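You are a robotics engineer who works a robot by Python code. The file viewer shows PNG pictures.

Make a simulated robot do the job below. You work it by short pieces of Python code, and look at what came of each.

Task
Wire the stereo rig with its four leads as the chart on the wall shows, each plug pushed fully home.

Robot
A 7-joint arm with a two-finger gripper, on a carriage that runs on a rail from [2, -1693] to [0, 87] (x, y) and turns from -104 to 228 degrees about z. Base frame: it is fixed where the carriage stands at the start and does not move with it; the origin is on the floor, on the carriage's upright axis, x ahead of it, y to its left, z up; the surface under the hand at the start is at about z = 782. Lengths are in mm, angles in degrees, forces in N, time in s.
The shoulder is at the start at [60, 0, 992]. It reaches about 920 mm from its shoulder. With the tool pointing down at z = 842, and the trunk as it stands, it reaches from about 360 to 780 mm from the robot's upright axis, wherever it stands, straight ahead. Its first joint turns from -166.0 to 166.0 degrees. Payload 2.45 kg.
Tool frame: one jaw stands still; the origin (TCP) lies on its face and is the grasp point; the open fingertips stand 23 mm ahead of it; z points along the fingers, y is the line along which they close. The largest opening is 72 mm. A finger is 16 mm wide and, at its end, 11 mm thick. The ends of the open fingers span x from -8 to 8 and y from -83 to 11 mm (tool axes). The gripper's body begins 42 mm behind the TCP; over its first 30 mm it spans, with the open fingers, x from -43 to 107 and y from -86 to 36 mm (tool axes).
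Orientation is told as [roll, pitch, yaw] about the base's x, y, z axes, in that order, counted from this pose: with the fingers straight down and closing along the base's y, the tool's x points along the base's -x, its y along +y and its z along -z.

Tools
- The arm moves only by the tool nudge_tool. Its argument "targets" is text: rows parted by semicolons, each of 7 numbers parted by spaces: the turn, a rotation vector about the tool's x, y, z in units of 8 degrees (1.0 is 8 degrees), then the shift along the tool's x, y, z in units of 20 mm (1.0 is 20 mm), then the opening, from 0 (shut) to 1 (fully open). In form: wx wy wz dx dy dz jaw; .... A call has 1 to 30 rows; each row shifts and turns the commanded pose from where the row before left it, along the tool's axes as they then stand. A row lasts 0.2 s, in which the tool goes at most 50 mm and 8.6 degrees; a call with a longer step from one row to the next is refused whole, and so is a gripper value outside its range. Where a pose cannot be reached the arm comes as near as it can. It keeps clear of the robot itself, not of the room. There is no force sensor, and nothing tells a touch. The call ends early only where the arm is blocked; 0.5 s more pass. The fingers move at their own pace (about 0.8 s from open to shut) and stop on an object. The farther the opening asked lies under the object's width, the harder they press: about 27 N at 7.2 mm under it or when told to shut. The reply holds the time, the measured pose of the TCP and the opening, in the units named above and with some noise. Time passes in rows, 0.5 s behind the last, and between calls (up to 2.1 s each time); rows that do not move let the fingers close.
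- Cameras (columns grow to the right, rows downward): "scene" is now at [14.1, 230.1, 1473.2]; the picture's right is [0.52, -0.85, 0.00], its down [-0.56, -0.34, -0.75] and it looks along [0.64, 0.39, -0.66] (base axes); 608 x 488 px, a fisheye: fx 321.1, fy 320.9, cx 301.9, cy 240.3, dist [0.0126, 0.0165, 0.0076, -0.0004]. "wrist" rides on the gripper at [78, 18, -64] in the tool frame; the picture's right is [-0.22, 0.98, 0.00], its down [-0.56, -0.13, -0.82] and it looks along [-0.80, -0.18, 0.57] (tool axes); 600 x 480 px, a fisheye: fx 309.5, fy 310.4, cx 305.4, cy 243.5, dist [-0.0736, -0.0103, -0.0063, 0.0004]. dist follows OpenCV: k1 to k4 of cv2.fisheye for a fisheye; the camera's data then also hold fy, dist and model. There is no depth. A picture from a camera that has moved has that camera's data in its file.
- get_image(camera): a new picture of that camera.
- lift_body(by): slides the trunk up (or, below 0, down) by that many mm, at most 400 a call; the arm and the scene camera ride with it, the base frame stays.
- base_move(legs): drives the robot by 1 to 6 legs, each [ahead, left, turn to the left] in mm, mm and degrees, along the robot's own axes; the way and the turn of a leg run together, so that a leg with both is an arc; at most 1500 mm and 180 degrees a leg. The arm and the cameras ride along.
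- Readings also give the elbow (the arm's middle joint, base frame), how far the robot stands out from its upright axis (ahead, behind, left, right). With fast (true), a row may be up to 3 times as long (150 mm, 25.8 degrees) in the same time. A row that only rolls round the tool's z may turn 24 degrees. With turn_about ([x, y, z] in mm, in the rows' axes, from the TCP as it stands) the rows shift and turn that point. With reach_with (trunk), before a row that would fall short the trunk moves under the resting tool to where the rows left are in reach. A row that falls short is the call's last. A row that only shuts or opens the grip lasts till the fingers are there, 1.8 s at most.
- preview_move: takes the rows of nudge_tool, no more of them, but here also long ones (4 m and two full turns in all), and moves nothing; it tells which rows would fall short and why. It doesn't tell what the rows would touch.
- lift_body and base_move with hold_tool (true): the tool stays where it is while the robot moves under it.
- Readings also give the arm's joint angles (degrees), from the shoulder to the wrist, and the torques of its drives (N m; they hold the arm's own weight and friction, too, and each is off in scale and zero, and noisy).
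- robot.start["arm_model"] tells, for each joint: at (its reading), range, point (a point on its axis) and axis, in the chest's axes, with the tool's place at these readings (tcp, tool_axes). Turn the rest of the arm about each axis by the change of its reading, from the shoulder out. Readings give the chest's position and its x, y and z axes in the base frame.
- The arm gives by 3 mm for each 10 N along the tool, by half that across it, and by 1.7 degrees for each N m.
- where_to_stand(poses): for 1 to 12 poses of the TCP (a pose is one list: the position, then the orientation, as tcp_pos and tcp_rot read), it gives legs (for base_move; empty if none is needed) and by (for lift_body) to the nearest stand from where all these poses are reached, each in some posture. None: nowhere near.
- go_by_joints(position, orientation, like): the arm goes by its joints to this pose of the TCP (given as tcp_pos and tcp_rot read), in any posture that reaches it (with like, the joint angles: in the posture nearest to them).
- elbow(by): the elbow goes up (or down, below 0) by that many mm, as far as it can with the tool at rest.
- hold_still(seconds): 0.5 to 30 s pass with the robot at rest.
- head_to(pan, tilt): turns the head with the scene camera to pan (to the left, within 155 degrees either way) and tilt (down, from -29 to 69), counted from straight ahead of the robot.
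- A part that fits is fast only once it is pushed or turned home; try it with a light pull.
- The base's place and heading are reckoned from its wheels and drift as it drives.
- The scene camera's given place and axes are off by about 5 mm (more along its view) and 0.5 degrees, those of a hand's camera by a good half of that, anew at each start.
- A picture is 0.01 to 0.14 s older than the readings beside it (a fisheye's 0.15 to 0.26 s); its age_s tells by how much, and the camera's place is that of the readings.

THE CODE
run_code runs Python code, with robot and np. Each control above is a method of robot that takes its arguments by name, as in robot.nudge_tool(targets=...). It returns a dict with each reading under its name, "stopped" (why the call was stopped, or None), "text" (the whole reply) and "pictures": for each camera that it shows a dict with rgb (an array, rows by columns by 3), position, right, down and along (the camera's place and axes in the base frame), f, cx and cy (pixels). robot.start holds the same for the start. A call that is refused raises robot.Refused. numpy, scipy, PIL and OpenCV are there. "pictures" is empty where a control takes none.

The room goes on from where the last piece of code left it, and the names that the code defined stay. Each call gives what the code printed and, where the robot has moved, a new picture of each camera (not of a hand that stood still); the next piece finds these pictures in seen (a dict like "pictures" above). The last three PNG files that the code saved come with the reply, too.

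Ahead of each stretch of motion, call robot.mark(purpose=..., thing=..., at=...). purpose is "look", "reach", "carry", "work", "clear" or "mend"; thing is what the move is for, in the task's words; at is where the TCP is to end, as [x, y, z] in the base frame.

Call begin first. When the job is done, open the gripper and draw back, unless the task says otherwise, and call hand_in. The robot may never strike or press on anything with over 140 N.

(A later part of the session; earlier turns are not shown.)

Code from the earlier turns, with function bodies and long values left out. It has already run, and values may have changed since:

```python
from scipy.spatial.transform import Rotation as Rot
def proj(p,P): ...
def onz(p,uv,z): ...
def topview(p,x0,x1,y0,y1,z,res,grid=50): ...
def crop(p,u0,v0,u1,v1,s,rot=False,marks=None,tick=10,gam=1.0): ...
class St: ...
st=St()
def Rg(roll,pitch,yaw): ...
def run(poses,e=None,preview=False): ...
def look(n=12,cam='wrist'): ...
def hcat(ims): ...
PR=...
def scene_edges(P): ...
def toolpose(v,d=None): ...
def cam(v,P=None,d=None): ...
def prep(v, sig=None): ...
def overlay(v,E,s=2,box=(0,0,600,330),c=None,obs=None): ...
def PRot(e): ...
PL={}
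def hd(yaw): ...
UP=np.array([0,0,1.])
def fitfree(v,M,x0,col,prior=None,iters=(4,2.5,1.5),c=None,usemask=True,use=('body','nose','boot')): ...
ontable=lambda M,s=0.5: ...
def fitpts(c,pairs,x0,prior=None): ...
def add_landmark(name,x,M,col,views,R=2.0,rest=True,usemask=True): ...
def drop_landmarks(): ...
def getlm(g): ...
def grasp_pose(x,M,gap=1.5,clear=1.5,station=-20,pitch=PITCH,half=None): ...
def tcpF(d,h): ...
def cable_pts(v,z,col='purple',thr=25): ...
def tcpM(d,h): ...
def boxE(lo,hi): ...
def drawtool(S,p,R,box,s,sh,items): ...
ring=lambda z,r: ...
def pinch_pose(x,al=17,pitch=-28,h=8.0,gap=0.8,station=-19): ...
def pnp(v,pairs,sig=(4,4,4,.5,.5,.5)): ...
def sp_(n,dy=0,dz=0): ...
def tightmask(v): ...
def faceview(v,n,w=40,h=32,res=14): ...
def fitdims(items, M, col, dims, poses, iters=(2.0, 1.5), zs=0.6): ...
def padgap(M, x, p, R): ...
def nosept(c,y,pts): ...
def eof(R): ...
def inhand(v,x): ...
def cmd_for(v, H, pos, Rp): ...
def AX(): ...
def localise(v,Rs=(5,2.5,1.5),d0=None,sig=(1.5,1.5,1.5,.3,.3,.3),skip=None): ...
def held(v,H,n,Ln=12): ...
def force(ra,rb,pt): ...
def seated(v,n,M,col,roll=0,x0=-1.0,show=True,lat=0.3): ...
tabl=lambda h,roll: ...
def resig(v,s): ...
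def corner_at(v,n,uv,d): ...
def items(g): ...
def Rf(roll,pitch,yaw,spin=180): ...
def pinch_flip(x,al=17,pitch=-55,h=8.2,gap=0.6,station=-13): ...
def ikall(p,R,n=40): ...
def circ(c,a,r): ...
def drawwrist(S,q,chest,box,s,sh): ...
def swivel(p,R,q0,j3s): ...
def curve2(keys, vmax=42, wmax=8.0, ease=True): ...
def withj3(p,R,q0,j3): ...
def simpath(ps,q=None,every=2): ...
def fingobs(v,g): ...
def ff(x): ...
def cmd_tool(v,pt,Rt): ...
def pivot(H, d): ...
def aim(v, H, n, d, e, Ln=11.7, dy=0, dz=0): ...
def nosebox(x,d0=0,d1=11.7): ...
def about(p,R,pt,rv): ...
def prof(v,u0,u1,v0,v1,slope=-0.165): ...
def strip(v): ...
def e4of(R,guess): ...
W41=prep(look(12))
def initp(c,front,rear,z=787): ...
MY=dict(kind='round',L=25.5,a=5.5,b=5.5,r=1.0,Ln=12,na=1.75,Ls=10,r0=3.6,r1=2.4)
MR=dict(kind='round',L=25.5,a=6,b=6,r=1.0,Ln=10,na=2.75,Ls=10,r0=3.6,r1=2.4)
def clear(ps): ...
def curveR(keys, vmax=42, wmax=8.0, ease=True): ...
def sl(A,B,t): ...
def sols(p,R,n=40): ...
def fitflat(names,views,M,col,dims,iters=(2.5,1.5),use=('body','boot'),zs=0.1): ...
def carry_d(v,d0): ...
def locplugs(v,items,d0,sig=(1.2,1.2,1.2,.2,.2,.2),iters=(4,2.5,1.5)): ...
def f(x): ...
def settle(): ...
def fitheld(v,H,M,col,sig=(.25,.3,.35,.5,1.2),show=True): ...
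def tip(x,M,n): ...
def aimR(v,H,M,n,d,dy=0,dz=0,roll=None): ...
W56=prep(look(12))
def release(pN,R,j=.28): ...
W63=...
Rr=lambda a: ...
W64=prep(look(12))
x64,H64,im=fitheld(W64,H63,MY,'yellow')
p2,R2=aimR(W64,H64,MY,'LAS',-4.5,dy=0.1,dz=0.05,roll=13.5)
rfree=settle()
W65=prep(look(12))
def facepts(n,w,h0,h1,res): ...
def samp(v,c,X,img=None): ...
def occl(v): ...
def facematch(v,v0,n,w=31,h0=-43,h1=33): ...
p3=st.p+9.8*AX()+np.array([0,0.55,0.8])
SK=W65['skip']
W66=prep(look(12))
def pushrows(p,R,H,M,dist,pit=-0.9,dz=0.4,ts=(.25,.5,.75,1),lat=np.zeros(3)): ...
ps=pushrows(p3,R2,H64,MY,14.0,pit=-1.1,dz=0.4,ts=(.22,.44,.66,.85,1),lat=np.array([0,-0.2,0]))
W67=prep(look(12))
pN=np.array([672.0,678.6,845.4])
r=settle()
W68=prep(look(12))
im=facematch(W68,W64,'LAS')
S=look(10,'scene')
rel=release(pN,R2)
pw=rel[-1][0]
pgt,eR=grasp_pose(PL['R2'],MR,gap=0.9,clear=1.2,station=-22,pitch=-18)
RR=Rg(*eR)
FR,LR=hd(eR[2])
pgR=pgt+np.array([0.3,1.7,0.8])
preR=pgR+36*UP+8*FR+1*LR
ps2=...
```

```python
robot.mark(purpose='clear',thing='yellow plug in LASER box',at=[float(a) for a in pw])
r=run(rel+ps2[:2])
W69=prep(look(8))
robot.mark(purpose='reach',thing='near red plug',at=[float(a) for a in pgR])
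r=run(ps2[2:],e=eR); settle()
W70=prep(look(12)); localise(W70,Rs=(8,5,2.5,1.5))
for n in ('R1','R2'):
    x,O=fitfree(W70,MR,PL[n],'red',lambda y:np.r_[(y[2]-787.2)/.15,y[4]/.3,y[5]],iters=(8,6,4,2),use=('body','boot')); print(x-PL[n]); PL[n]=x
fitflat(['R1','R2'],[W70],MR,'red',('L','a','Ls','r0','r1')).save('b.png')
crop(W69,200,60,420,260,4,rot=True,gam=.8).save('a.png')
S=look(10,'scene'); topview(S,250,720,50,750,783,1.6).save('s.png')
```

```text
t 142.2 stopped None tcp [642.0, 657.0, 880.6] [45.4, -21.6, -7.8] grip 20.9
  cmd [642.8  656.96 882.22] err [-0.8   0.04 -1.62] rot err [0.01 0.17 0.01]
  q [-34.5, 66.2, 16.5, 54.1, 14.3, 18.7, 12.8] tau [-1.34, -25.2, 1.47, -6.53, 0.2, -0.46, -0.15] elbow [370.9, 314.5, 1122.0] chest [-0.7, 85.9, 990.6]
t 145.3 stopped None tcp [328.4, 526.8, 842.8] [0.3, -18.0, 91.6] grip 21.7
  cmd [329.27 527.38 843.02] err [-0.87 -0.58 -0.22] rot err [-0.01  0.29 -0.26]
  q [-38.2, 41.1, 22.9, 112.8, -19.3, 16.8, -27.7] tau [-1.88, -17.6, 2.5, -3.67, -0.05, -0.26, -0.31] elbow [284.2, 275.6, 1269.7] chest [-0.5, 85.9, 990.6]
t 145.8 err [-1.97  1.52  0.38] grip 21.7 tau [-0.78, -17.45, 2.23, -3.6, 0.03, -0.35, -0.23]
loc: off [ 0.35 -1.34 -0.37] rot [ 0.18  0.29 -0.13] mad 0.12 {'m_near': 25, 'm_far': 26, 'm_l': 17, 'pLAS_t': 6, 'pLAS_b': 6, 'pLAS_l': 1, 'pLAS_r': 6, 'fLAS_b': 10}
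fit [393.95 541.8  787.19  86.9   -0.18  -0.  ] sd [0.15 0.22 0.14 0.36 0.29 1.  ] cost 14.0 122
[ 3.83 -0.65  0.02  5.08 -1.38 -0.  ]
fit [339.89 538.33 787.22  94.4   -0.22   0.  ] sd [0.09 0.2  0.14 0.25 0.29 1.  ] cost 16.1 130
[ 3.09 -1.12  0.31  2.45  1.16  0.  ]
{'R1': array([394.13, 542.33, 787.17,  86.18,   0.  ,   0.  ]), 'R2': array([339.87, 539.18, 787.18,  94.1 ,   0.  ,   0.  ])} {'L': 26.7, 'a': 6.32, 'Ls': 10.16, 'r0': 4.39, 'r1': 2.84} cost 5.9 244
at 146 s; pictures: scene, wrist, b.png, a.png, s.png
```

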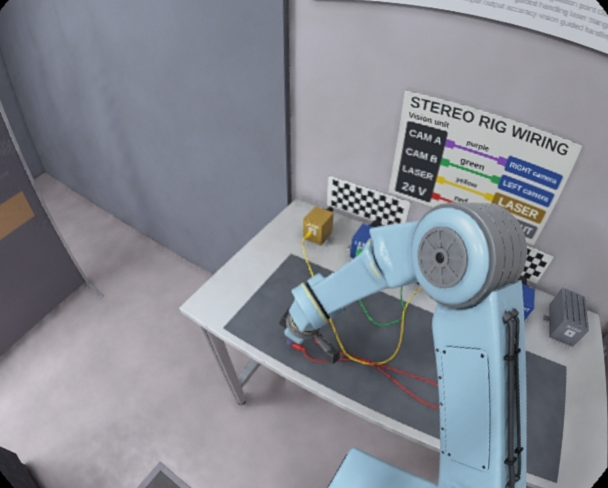

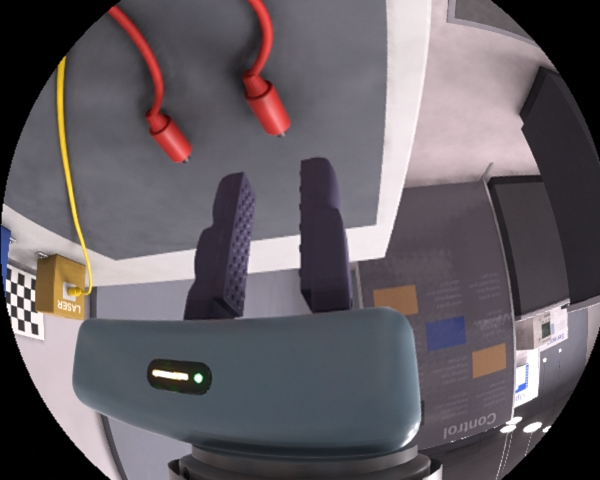

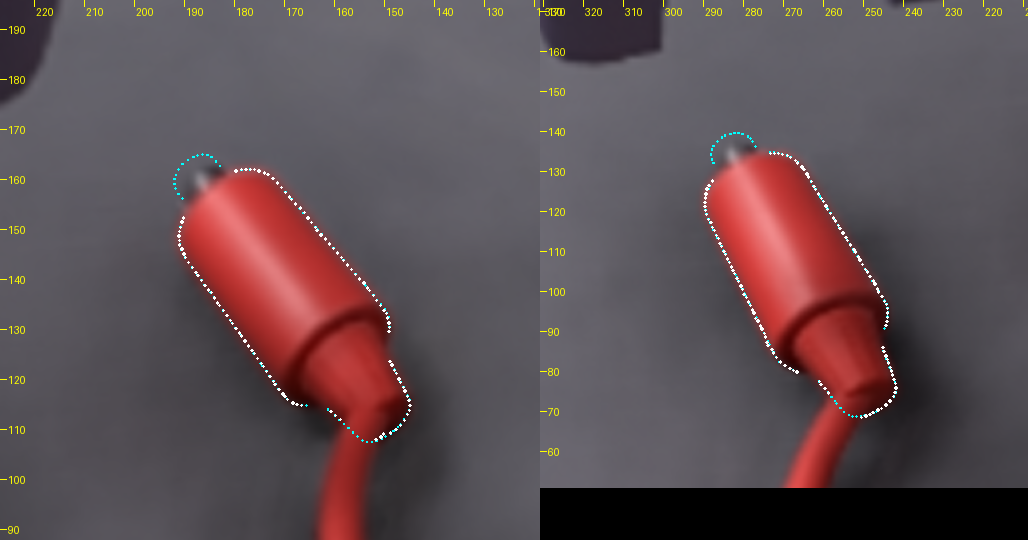

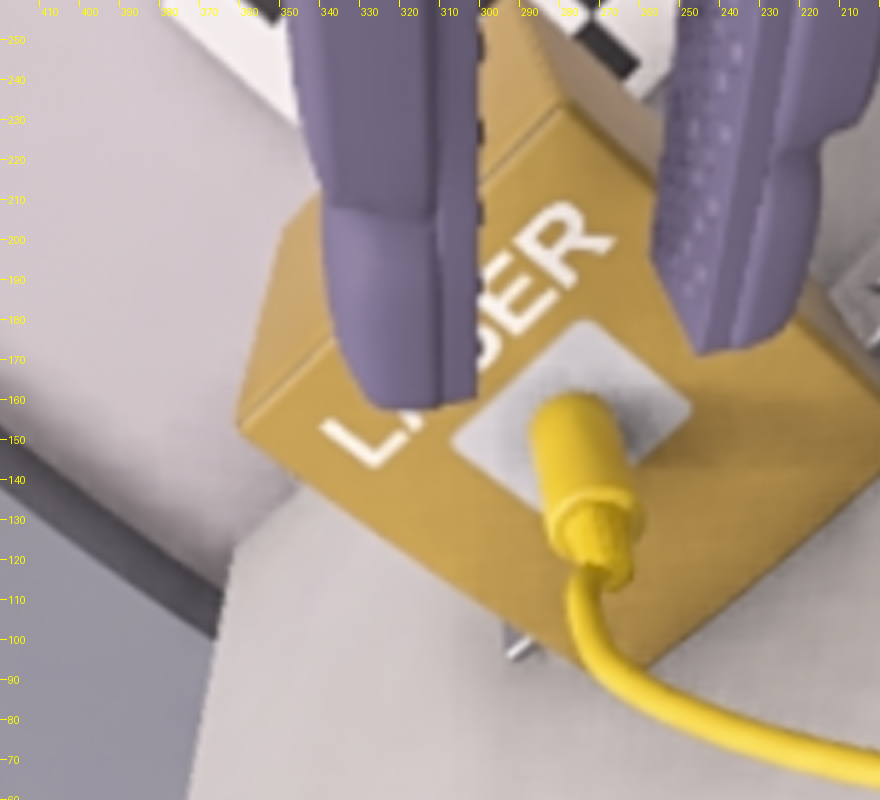

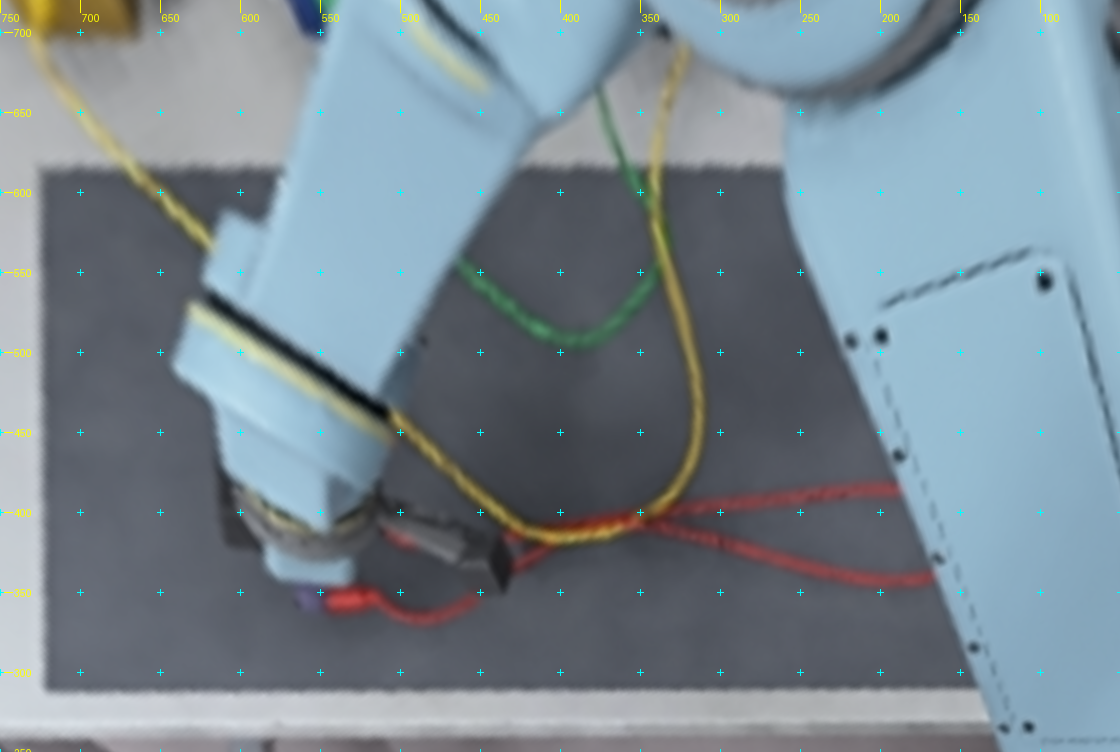

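```python
FR,LR=hd(PL['R2'][3])
pgt,eR=grasp_pose(PL['R2'],MR,gap=1.2,clear=1.2,station=-22,pitch=-18); pgR,RRc=cmd_tool(W70,pgt,Rg(*eR)); print(pgR-st.p)
r=run([(pgR+20*UP+3*FR+1.2*LR,RRc,.31),(pgR+5*UP+0.5*LR,RRc,.31),(pgR,RRc,.31)],e=eof(RRc)); settle()
W71=prep(look(12)); tightmask(W71)
im=locplugs(W71,[('R2',MR,'red'),('R1',MR,'red')],W70,sig=(.8,.8,.8,.15,.15,.15))
p_,R_=toolpose(W71); cz=(p_+R_@[8,0,23])[2]-PR['zm']; gp=padgap(MR,PL['R2'],p_,R_); print('gap',gp,inhand(W71,PL['R2'])[0],'corner',cz,'station',(p_+R_@[8,0,23]-PL['R2'][:3])@FR)
if cz<2.0 and abs(gp)<2:
    r=run([(st.p,st.R,0.0)]); settle()
    W72=prep(look(12)); tightmask(W72); locplugs(W72,[('R1',MR,'red')],W71,sig=(.3,.3,.4,.1,.1,.1))
    H71=inhand(W72,PL['R2']); H71=(np.array([H71[0][0],-5.4,H71[0][2]]),H71[1])
    x72,H72,i2=fitheld(W72,H71,MR,'red',sig=(.15,.6,.25,.5,.6)); im=hcat([im,i2])
im.save('a.png')
```

```text
[  4.49  -8.96 -36.38]
t 146.6 stopped None tcp [332.5, 519.3, 806.9] [0.0, -17.5, 94.1] grip 21.7
  cmd [333.75 518.43 806.64] err [-1.25  0.87  0.26] rot err [-0.31  0.25 -0.13]
  q [-38.4, 45.1, 21.2, 113.3, -20.6, 12.4, -28.4] tau [-1.02, -18.81, 1.99, -3.34, 0.05, -0.46, -0.2] elbow [296.3, 288.3, 1252.1] chest [-0.5, 86.0, 990.6]
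t 147.1 err [-1.05  0.67  0.66] grip 21.7 tau [-1.05, -18.74, 1.96, -3.14, -0.02, -0.39, -0.21]
locplugs off [ 0.58 -0.71 -0.18] rot [ 0.05  0.28 -0.13] sd [0.07 0.2  0.16 0.12 0.1  0.11] cost 13.7 181
gap -0.7345339564863016 [-14.08  -7.06  24.8 ] corner 1.4451745676035443 station -21.570829127626578
t 147.9 stopped None tcp [332.7, 519.2, 807.2] [-0.1, -17.5, 94.0] grip 11.5
  cmd [333.75 518.43 806.64] err [-1.05  0.77  0.56] rot err [-0.31  0.16 -0.26]
  q [-38.4, 45.1, 21.2, 113.3, -20.6, 12.5, -28.4] tau [-0.72, -18.12, 2.0, -3.15, 0.01, -0.38, -0.26] elbow [297.2, 291.1, 1250.7] chest [-0.6, 86.0, 990.6]
t 148.4 err [-1.05  0.67  0.56] grip 11.5 tau [-1.22, -18.38, 2.0, -3.24, 0.05, -0.42, -0.23]
locplugs off [ 0.69 -0.64 -0.24] rot [ 0.02  0.29 -0.13] sd [0.16 0.2  0.17 0.09 0.1  0.09] cost 4.1 110
fit [338.48 539.07 787.25  94.38  -0.09  -0.  ] sd [0.13 0.14 0.17 0.26 0.31 1.  ] cost 5.6 82
  in hand [-14.07  -5.55  24.65] tip in hand [-22.65  -5.51  27.39] axis [-0.95  0.01  0.3 ]
at 148 s; pictures: scene, wrist, a.png
```

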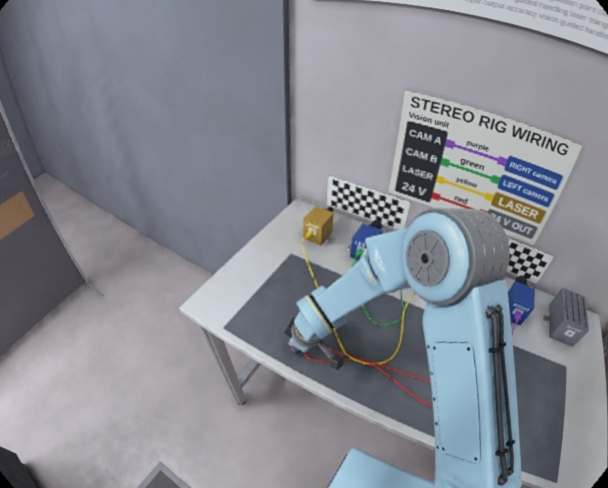

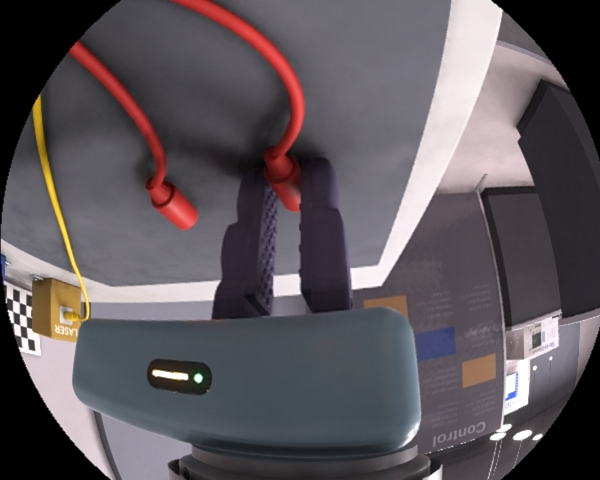

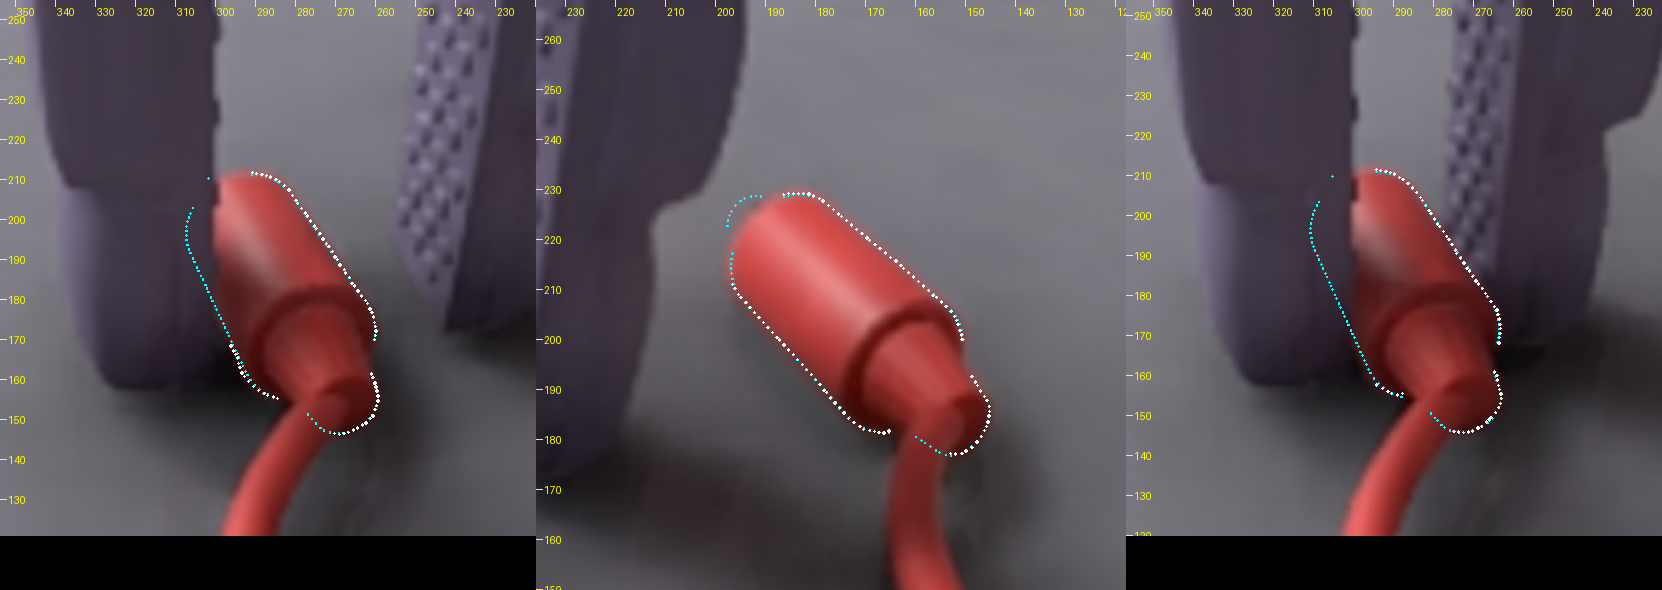

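```python
MR['Ln']=8.5
Rt=PRot([PR['psi'],0,0])@H72[1].T; pt=sp_('24')+1*AX()-Rt@H72[0]; print(pt,eof(Rt))
p1=pt-23*AX()+np.array([1.3,0.7,1.3])+1*UP; R1=Rot.from_rotvec([0.1,-0.4,0.1],degrees=True).as_matrix()@Rt
keys=[(st.p,st.R,0),(st.p+np.array([6,-10,40]),sl(st.R,R1,.07),0),(np.array([420,410,905.]),sl(st.R,R1,.5),0),(np.array([555,275,885.]),sl(st.R,R1,.9),0),(p1,R1,0)]
ps=curveR(keys,vmax=32); print(len(ps)); clear(ps); simpath(ps,every=2); pv=run(ps,preview=True); print(pv)
if 'every row' in pv:
    robot.mark(purpose='carry',thing='red plug to 24 V socket of the vision unit',at=[float(a) for a in pt])
    r=run(ps,e=eof(R1)); rfree=settle()
    W73=prep(look(12)); localise(W73,Rs=(8,5,2.5,1.5))
    x73,H73,im=fitheld(W73,H72,MR,'red'); tip(x73,MR,'24')
    overlay(W73,scene_edges(PR),obs=W73['obs']).save('a.png'); hcat([crop(W72,240,130,340,250,5,rot=True,gam=.8),crop(W73,240,130,340,250,5,rot=True,gam=.8),im]).save('b.png')
    S=look(10,'scene'); topview(S,250,720,50,750,783,1.6).save('s.png')
```

```text
[674.81 242.42 845.94] [  0.01 -17.75  -0.18]
17
min z [799. 828. 846. 860. 871. 878. 881. 880. 877. 874. 871. 866. 861. 852. 842. 829. 824.]
max x below 875 [411. 375. 388. 403. 412.   0.   0.   0.   0. 497. 516. 551. 575. 601. 628. 655. 668.]
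0 [335. 515. 824.] [-38.  43.  21. 114. -20.  13. -28.] 0.0 elbow [ 290.  280. 1265.] a6z -0.36
2 [354. 489. 871.] [-38.  35.  18. 117. -15.  15. -20.] 0.0 elbow [ 262.  254. 1303.] a6z -0.39
4 [384. 452. 895.] [-38.  30.  12. 119. -11.  16. -13.] 0.0 elbow [ 243.  235. 1324.] a6z -0.42
6 [422. 407. 905.] [-37.  28.   5. 120.  -8.  16.  -6.] 0.0 elbow [ 237.  224. 1332.] a6z -0.45
8 [463. 359. 902.] [-36.  29.  -1. 119.  -5.  16.  -0.] 0.0 elbow [ 246.  216. 1330.] a6z -0.48
10 [506. 312. 895.] [-33.  31.  -6. 117.  -3.  16.   3.] 0.0 elbow [ 264.  210. 1321.] a6z -0.49
12 [556. 275. 885.] [-29.  35.  -9. 111.  -1.  19.   5.] 0.0 elbow [ 293.  206. 1303.] a6z -0.5
14 [612. 252. 866.] [-25.  41. -10. 102.  -1.  23.   6.] 0.0 elbow [ 331.  205. 1271.] a6z -0.5
16 [653. 243. 848.] [-23.  47. -10.  93.  -1.  27.   5.] 0.0 elbow [ 359.  205. 1241.] a6z -0.5
every row is in reach
t 152.3 stopped None tcp [653.6, 243.2, 848.6] [0.0, -17.9, 0.0] grip 11.5
  cmd [653.11 243.08 848.24] err [0.49 0.12 0.36] rot err [-0.11  0.24  0.08]
  q [-23.3, 46.9, -10.4, 93.2, -1.3, 27.0, 5.8] tau [-1.11, -20.81, -0.98, -4.25, -0.07, -0.47, -0.17] elbow [359.4, 204.4, 1238.0] chest [-0.6, 85.9, 990.6]
t 152.8 err [0.49 0.12 0.16] grip 11.5 tau [-0.76, -20.71, -0.64, -4.72, -0.11, -0.39, -0.26]
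loc: off [-1.25 -1.07 -0.7 ] rot [-0.23  0.69 -0.08] mad 0.13 {'m_far': 24, 'pB_t': 10, 'pB_b': 6, 'pB_l': 4, 'pB_r': 10, 'pL_t': 10, 'pL_b': 5, 'pL_l': 10, 'pL_r': 10, 'p24_t': 3, 'pA_t': 6, 'pA_b': 3, 'pA_r': 4, 'pRIGHT_t': 6, 'pRIGHT_b': 5, 'pRIGHT_l': 10, 'pRIGHT_r': 3, 'fRIGHT_b': 10, 'fOUT_b': 5, 'fC_b': 9}
fit [672.59 236.41 828.29   0.22   0.21  -0.13] sd [0.22 0.15 0.18 0.28 0.34 1.  ] cost 6.4 83
  in hand [-14.01  -5.5   24.6 ] tip in hand [-22.11  -5.44  27.18] axis [-0.95  0.01  0.3 ]
tip - hole [-13.62  -0.36   1.5 ] yaw,pitch [0.22 0.21]
at 153 s; pictures: scene, wrist, a.png, b.png, s.png
```

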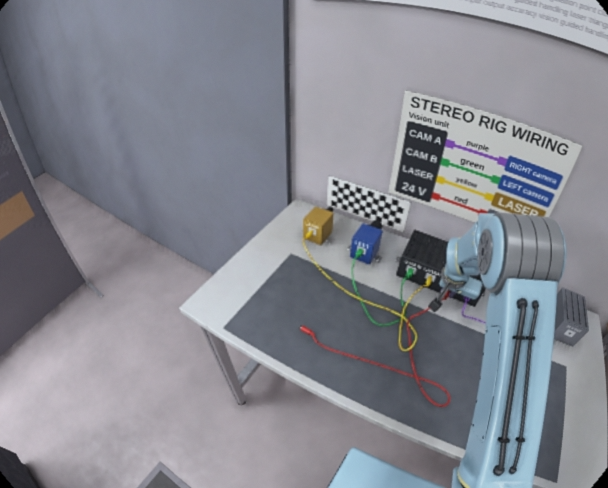

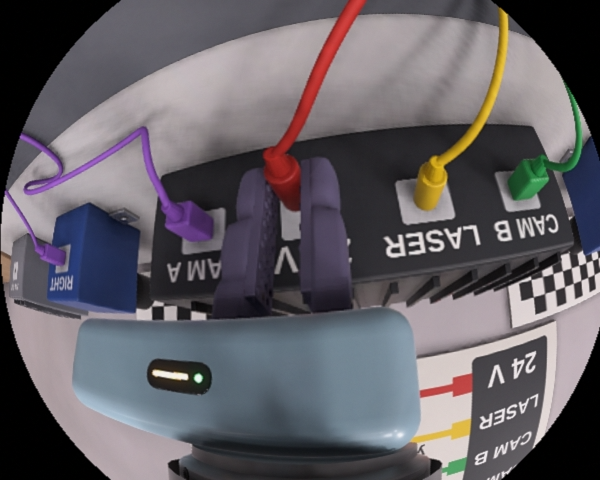

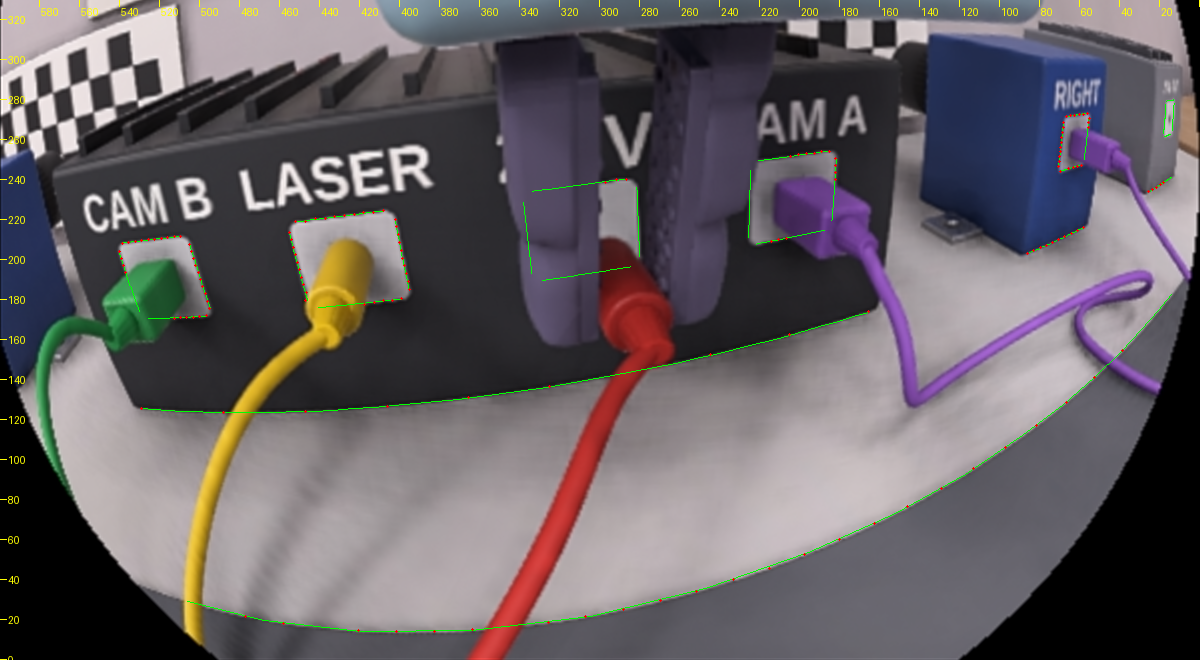

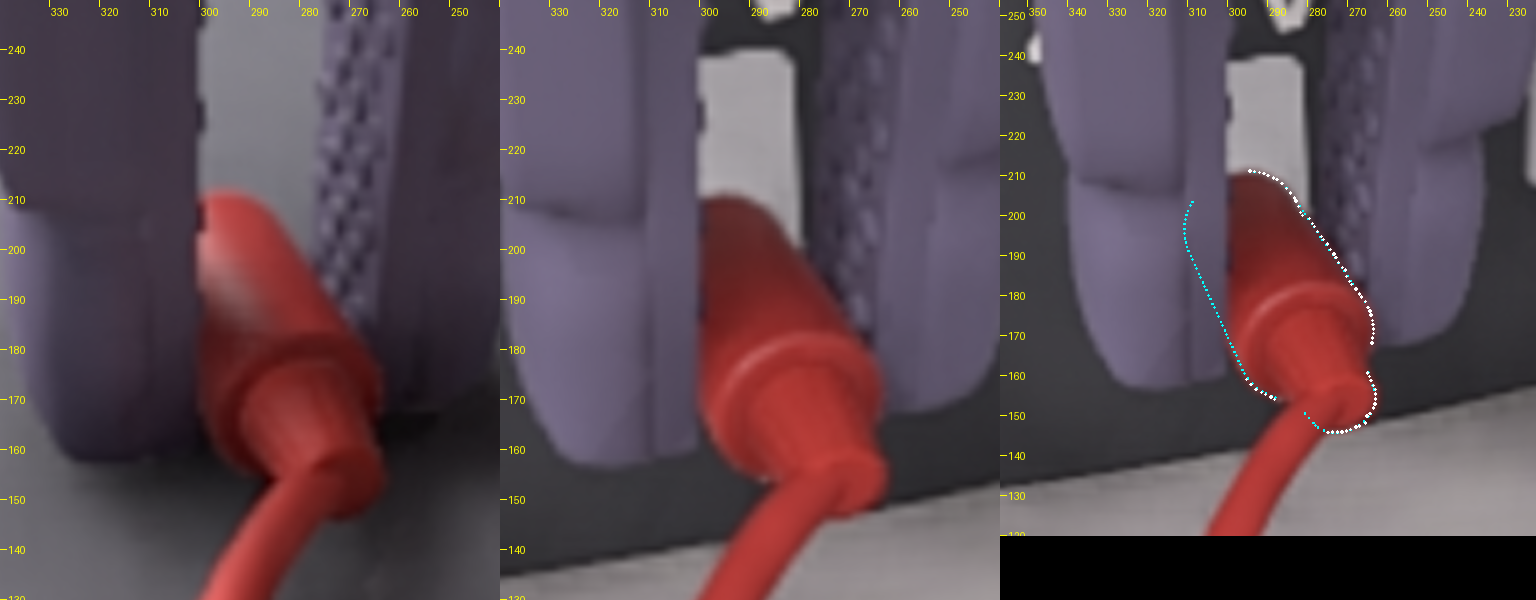

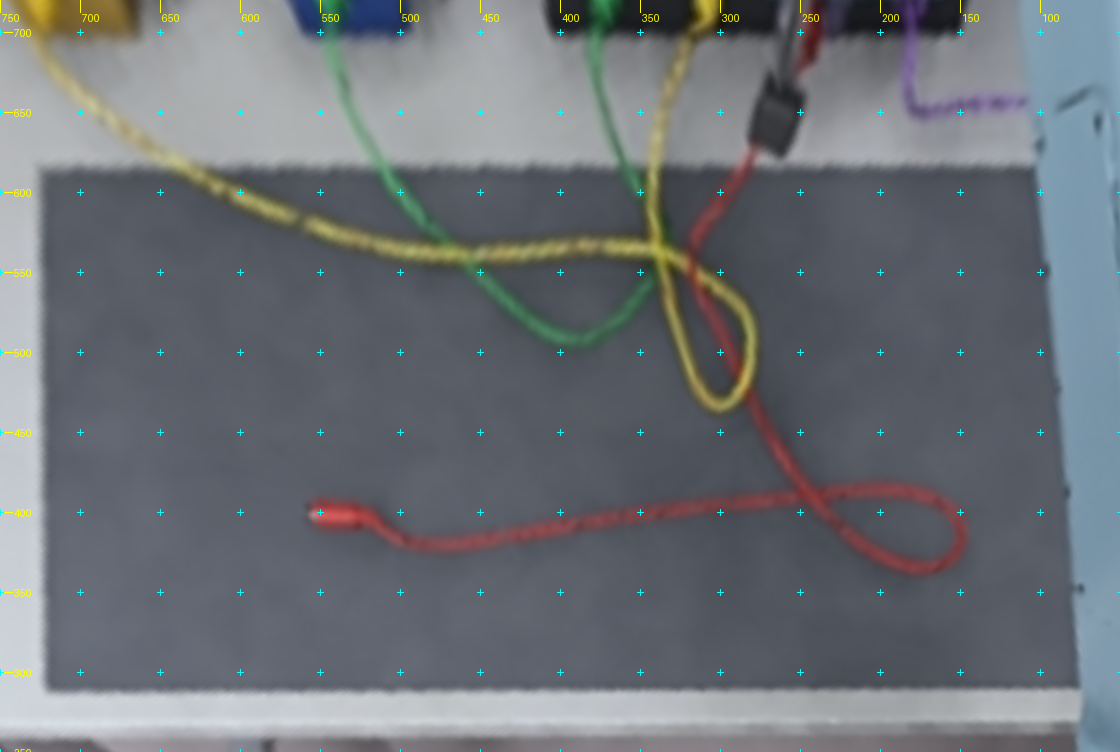

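```python
p2,R2=aimR(W73,H73,MR,'24',-2.5,dz=-0.1); print(p2-st.p)
r=run([(p2-5*AX(),R2,0),(p2,R2,0)],e=eof(R2)); rfree=settle()
W74=prep(look(12)); localise(W74,d0=W73,Rs=(4,2.5,1.5))
x74,H74,im=fitheld(W74,H73,MR,'red'); d=tip(x74,MR,'24')
hcat([overlay(W74,scene_edges(PR),5,(230,140,370,270),obs=W74['obs']),im,faceview(W56,'24',36,36,12)]).save('a.png')
```

```text
[11.08  0.44 -1.57]
t 153.7 stopped None tcp [664.0, 243.0, 846.4] [0.1, -18.3, -0.1] grip 11.5
  cmd [664.19 243.53 846.67] err [-0.19 -0.53 -0.27] rot err [-0.02  0.05  0.15]
  q [-22.5, 48.1, -10.0, 90.9, -1.4, 27.7, 5.3] tau [-0.65, -20.85, -0.69, -4.86, -0.17, -0.26, -0.26] elbow [366.8, 202.9, 1233.2] chest [-0.6, 86.0, 990.6]
t 154.2 err [-0.09 -0.63 -0.37] grip 11.5 tau [-0.79, -21.41, -0.9, -4.37, -0.11, -0.42, -0.2]
loc: off [-0.97 -1.54 -1.43] rot [0.03 0.55 0.03] mad 0.15 {'m_far': 16, 'pB_t': 10, 'pB_b': 5, 'pB_l': 4, 'pB_r': 10, 'pL_t': 10, 'pL_b': 5, 'pL_l': 9, 'pL_r': 10, 'p24_t': 3, 'pA_t': 9, 'pA_b': 5, 'pA_l': 4, 'pA_r': 4, 'pRIGHT_t': 5, 'pRIGHT_b': 5, 'pRIGHT_l': 10, 'pRIGHT_r': 3, 'fRIGHT_b': 9, 'fOUT_b': 3, 'fC_b': 10}
fit [684.04 236.52 826.1    0.22   0.09   0.13] sd [0.22 0.14 0.18 0.27 0.34 1.  ] cost 5.4 80
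  in hand [-13.99  -5.44  24.57] tip in hand [-22.08  -5.38  27.19] axis [-0.95  0.01  0.31]
tip - hole [-2.17 -0.25 -0.67] yaw,pitch [0.22 0.09]
at 154 s; pictures: scene, wrist, a.png
```

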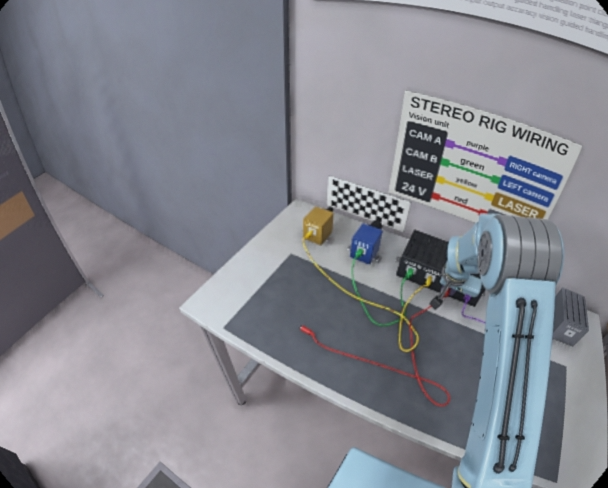

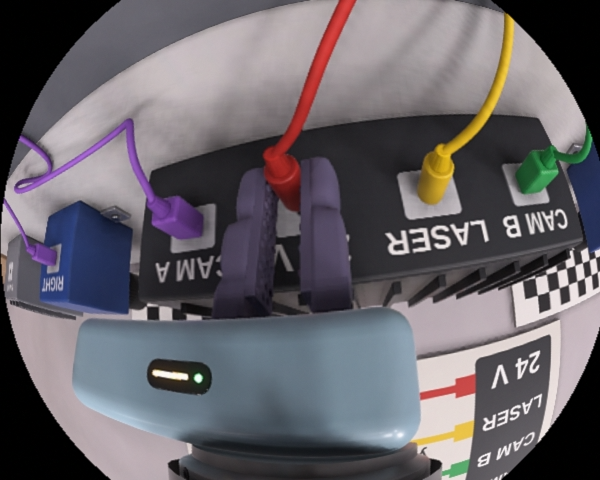

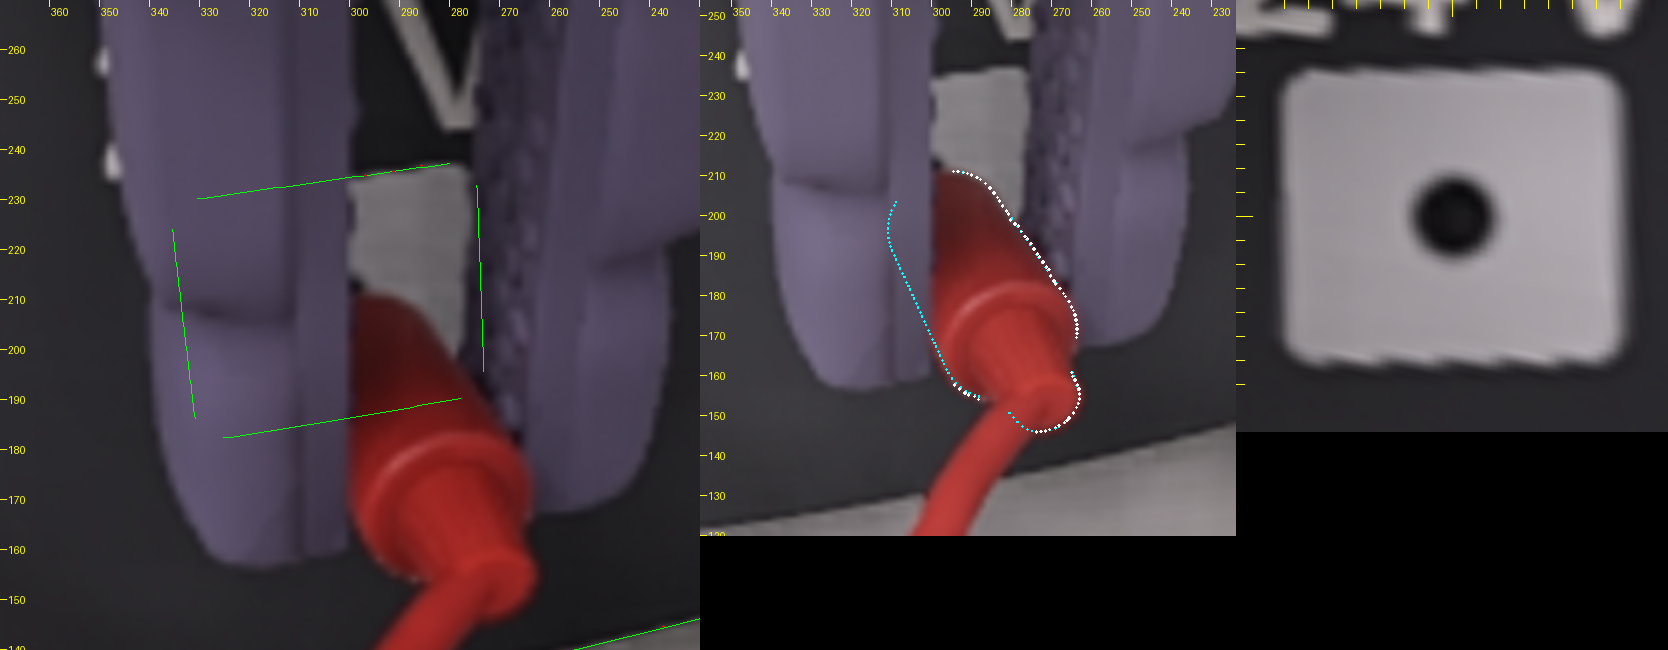

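```python
p3=st.p+7.5*AX()+np.array([0,0.2,0.55])
robot.mark(purpose='work',thing='red plug into 24 V socket of the vision unit',at=[float(a) for a in p3+5*AX()])
r=run([(p3-6.3*AX(),R2,0),(p3-3*AX(),R2,0),(p3,R2,0)]); r=settle()
W75=prep(look(12)); localise(W75,d0=W74,Rs=(6,4,2.5,1.5),sig=(3,1.5,1.5,.4,.4,.4))
x75,H75,im=fitheld(W75,H74,MR,'red'); tip(x75,MR,'24'); force(rfree,r,sp_('24'))
```

```text
t 155.0 stopped None tcp [667.3, 241.9, 845.6] [0.2, -18.1, -0.3] grip 11.5
  cmd [671.69 243.74 847.22] err [-4.39 -1.84 -1.62] rot err [ 0.08  0.25 -0.02]
  q [-22.3, 48.7, -10.0, 89.4, -1.7, 29.0, 4.8] tau [0.43, -21.8, -1.02, -6.27, -0.24, -1.12, -0.35] elbow [367.7, 200.7, 1232.5] chest [-0.9, 86.0, 990.6]
t 155.5 err [-4.39 -1.94 -1.62] grip 11.5 tau [-0.13, -21.38, -1.46, -6.19, -0.2, -1.19, -0.26]
loc: off [-3.47 -1.37 -1.39] rot [-0.    0.82 -0.  ] mad 0.13 {'m_far': 14, 'pB_t': 10, 'pB_b': 6, 'pB_l': 4, 'pB_r': 10, 'pL_t': 10, 'pL_b': 3, 'pL_l': 10, 'pL_r': 10, 'p24_t': 3, 'pA_t': 10, 'pA_b': 5, 'pA_l': 9, 'pA_r': 4, 'pRIGHT_t': 5, 'pRIGHT_b': 5, 'pRIGHT_l': 10, 'pRIGHT_r': 3, 'fRIGHT_b': 10, 'fC_b': 10}
fit [688.89 236.93 826.61   0.17   0.43   0.1 ] sd [0.22 0.15 0.19 0.28 0.34 1.  ] cost 6.0 81
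  in hand [-13.94  -5.39  24.55] tip in hand [-22.03  -5.34  27.17] axis [-0.95  0.01  0.31]
tip - hole [ 2.68  0.16 -0.21] yaw,pitch [0.17 0.43]
force by the arm [ 5.33  0.32 -1.21] sd [0.77 0.47 0.87] res [ 0.09  0.17 -0.09 -0.4  -0.11  0.43 -0.57]
at 155 s; pictures: scene, wrist
```

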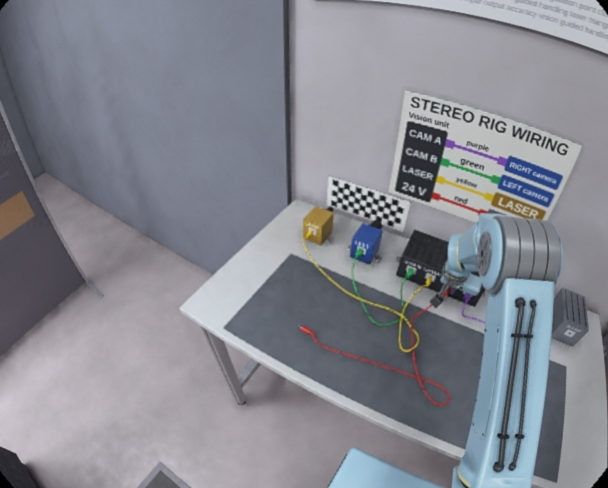

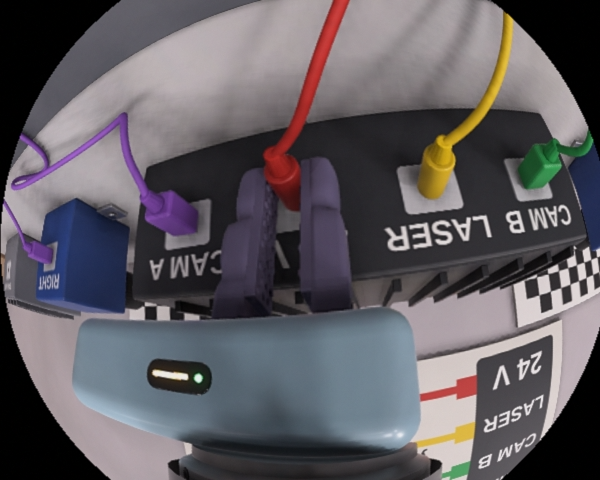

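```python
c=cam(W63); x=PL['R1']
pts=np.array([x[:3]+PRot(x[3:])@[d,0,0] for d in (0,5,10)])
uv=proj(c,pts); print(uv)
hcat([crop(W63,100,0,200,45,10,gam=.8,marks=uv),crop(W41,30,95,60,125,15,gam=.8)]).save('a.png')
X=onz(c,[(157,2),(146,14),(186,8),(172,24),(181,18)],787.2); print(X,(X-x[:3])@PRot(x[3:]))
```

```text
[[153.84   0.67]
 [169.25  12.94]
 [184.57  26.03]]
[[393.99 543.12 787.2 ]
 [397.3  543.76 787.2 ]
 [391.65 548.72 787.2 ]
 [396.01 550.02 787.2 ]
 [393.87 550.09 787.2 ]] [[ 0.78  0.19  0.03]
 [ 1.64 -3.07  0.03]
 [ 6.21  2.91  0.03]
 [ 7.79 -1.36  0.03]
 [ 7.73  0.77  0.03]]
at 155 s; pictures: a.png
```

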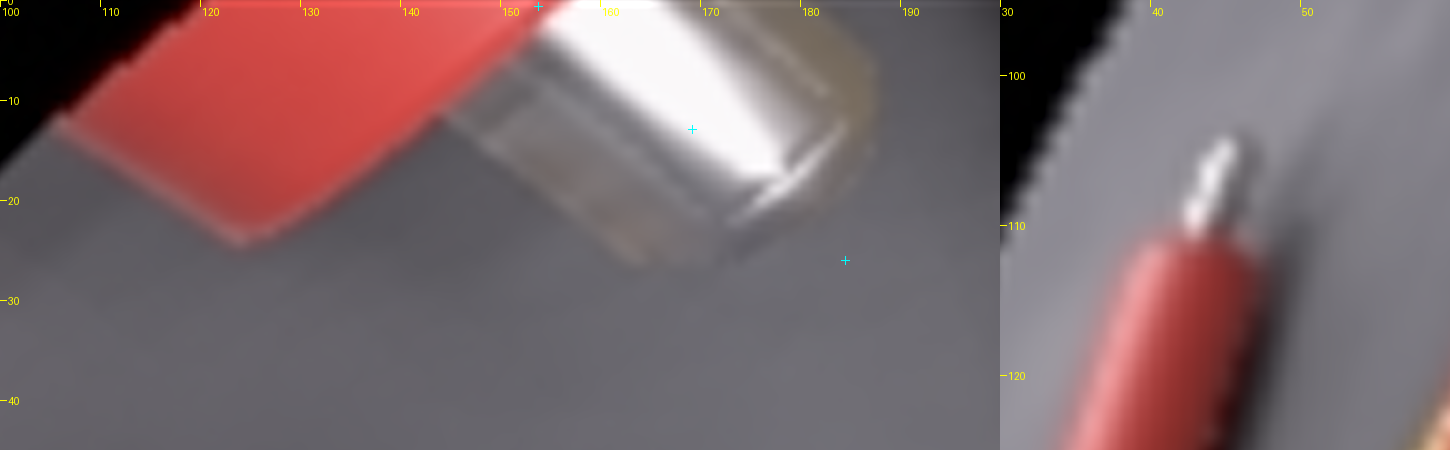

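```python
ps=pushrows(p3,R2,H75,MR,11.2,pit=-1.2,dz=0.45); r=run(ps); r=settle()
W76=prep(look(12)); localise(W76,d0=W75,Rs=(8,6,4,2.5,1.5),sig=(3,1.5,1.5,.6,.6,.6))
x76,H76,im=fitheld(W76,H75,MR,'red',sig=(.8,.3,.35,.5,1.2)); tip(x76,MR,'24'); force(rfree,r,sp_('24')); print('shoulder',x76[:3]-sp_('24'))
hcat([overlay(W76,scene_edges(PR),5,(230,140,370,270),obs=W76['obs']),im]).save('a.png')
```

```text
t 156.5 stopped None tcp [675.0, 243.7, 845.9] [0.1, -18.1, -0.6] grip 11.5
  cmd [682.5  243.76 847.17] err [-7.5  -0.06 -1.27] rot err [-0.01  1.45 -0.35]
  q [-22.3, 49.6, -10.3, 87.5, -2.0, 30.3, 4.9] tau [2.74, -24.11, -2.41, -11.05, -0.55, -3.86, -0.39] elbow [370.4, 204.5, 1226.1] chest [-1.6, 84.3, 990.8]
t 157.0 err [-7.5  -0.06 -1.27] grip 11.5 tau [2.24, -24.59, -2.54, -10.51, -0.46, -3.76, -0.36]
loc: off [-7.51 -1.08 -1.33] rot [-0.14  2.12 -0.47] mad 0.14 {'m_far': 12, 'pB_t': 10, 'pB_b': 6, 'pB_l': 4, 'pB_r': 8, 'pL_t': 10, 'pL_b': 4, 'pL_l': 10, 'pL_r': 10, 'p24_t': 3, 'p24_b': 2, 'pA_t': 10, 'pA_b': 5, 'pA_l': 10, 'pA_r': 4, 'pRIGHT_t': 5, 'pRIGHT_b': 5, 'pRIGHT_l': 10, 'pRIGHT_r': 3, 'fRIGHT_b': 10, 'fC_b': 9}
fit [695.35 236.91 826.62  -0.61   0.73  -0.05] sd [0.41 0.17 0.23 0.28 0.39 1.  ] cost 5.3 81
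  in hand [-13.73  -5.5   24.46] tip in hand [-21.81  -5.49  27.11] axis [-0.95  0.    0.31]
tip - hole [ 9.14  0.02 -0.24] yaw,pitch [-0.61  0.73]
force by the arm [18.49  0.85 -0.66] sd [0.76 0.47 0.85] res [ 1.48 -1.45  1.66  2.5  -0.14 -1.99 -0.87]
shoulder [ 0.64  0.11 -0.13]
at 157 s; pictures: scene, wrist, a.png
```

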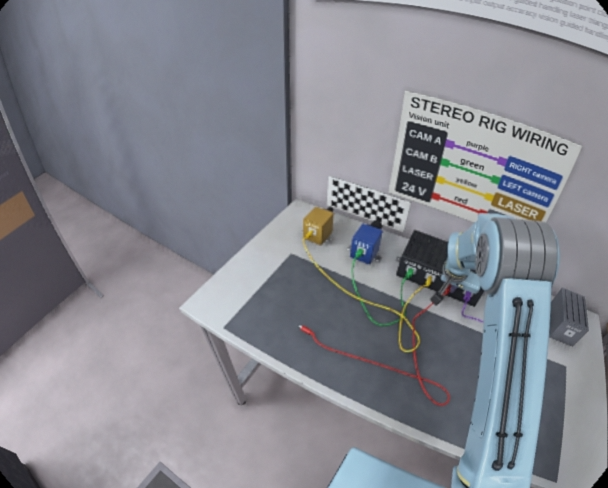

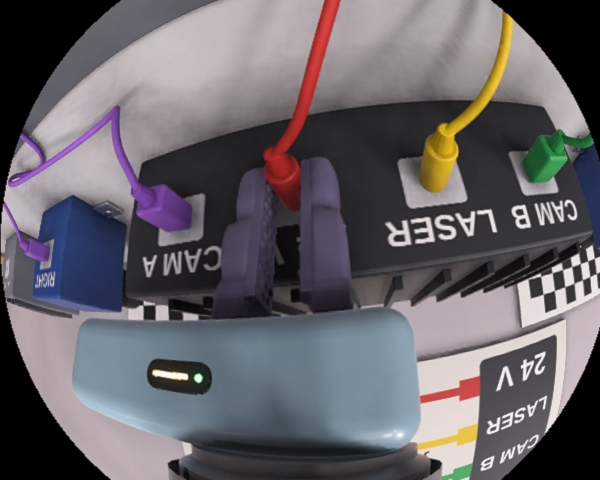

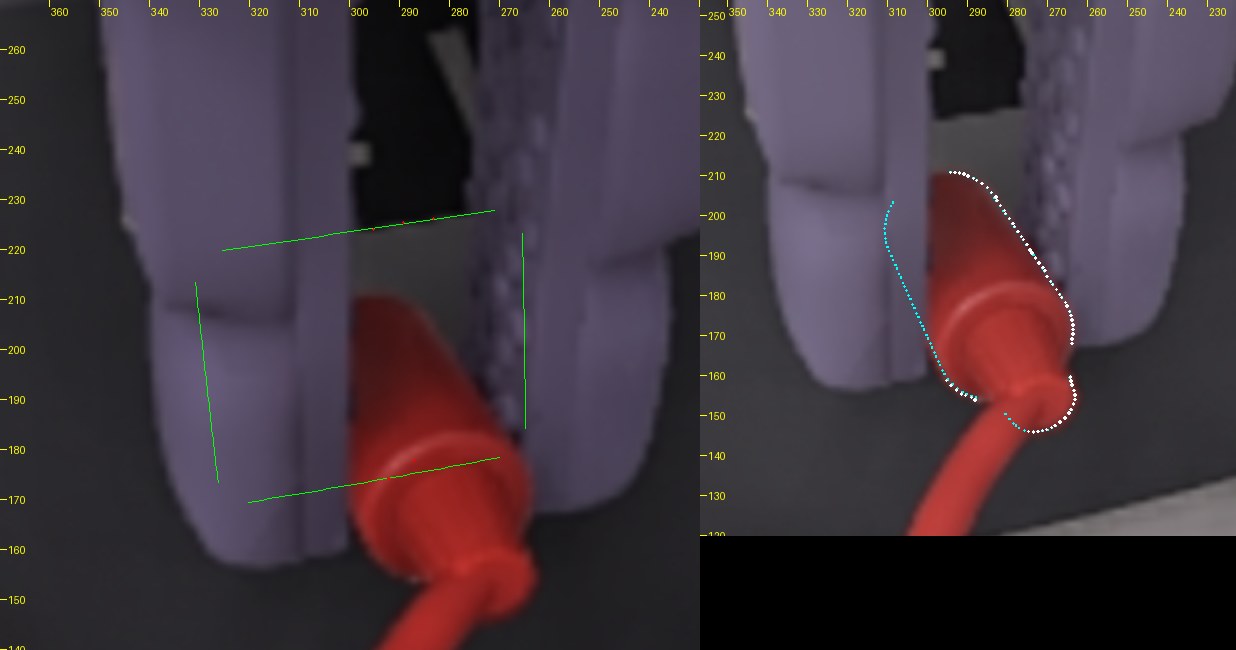

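```python
pN=np.array([676.1,243.8,847.1])
robot.mark(purpose='work',thing='light pull on red plug in the vision unit',at=[float(a) for a in pN-3*AX()])
r=run([(pN,R2,0),(pN-3.0*AX(),R2,0)]); r=settle()
W77=prep(look(12)); localise(W77,d0=W74,Rs=(8,6,4,2.5,1.5),sig=(3,1.5,1.5,.6,.6,.6))
held(W76,H74,'24',8.5); held(W77,H74,'24',8.5); force(rfree,r,sp_('24'))
hcat([crop(W76,250,140,330,250,6,rot=True,gam=.6),crop(W77,250,140,330,250,6,rot=True,gam=.6)]).save('a.png')
S=look(10,'scene'); topview(S,250,720,0,700,783,1.6).save('s.png')
```

```text
t 157.6 stopped None tcp [674.7, 243.4, 845.8] [0.2, -18.5, -0.3] grip 11.5
  cmd [673.1 243.8 847.1] err [ 1.6 -0.4 -1.3] rot err [ 0.07 -0.15 -0.02]
  q [-22.1, 49.2, -9.9, 88.4, -1.8, 29.2, 4.7] tau [-2.15, -21.76, -0.56, -3.4, -0.16, 0.49, -0.11] elbow [366.6, 204.4, 1228.2] chest [0.1, 84.8, 990.7]
t 158.1 err [ 1.6 -0.4 -1.3] grip 11.5 tau [-1.75, -21.23, -0.46, -3.35, -0.05, 0.4, -0.22]
loc: off [ 1.59 -1.41 -1.41] rot [0.06 0.44 0.04] mad 0.13 {'m_far': 11, 'pB_t': 10, 'pB_b': 6, 'pB_l': 4, 'pB_r': 9, 'pL_t': 10, 'pL_b': 5, 'pL_l': 9, 'pL_r': 10, 'p24_t': 3, 'pA_t': 10, 'pA_b': 5, 'pA_l': 10, 'pA_r': 4, 'pRIGHT_t': 5, 'pRIGHT_b': 5, 'pRIGHT_l': 10, 'pRIGHT_r': 3, 'fRIGHT_b': 10, 'fC_b': 10}
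pred [695.64 236.97 826.59  -0.28   0.46  -0.05] tip-sock [ 9.42  0.13 -0.24]
pred [695.55 236.94 826.59   0.23  -0.01   0.16] tip-sock [ 9.34  0.17 -0.16]
force by the arm [-4.63  0.09  1.26] sd [0.76 0.47 0.86] res [-0.39  0.57 -0.56 -1.08 -0.27  1.04 -0.88]
at 158 s; pictures: scene, wrist, a.png, s.png
```

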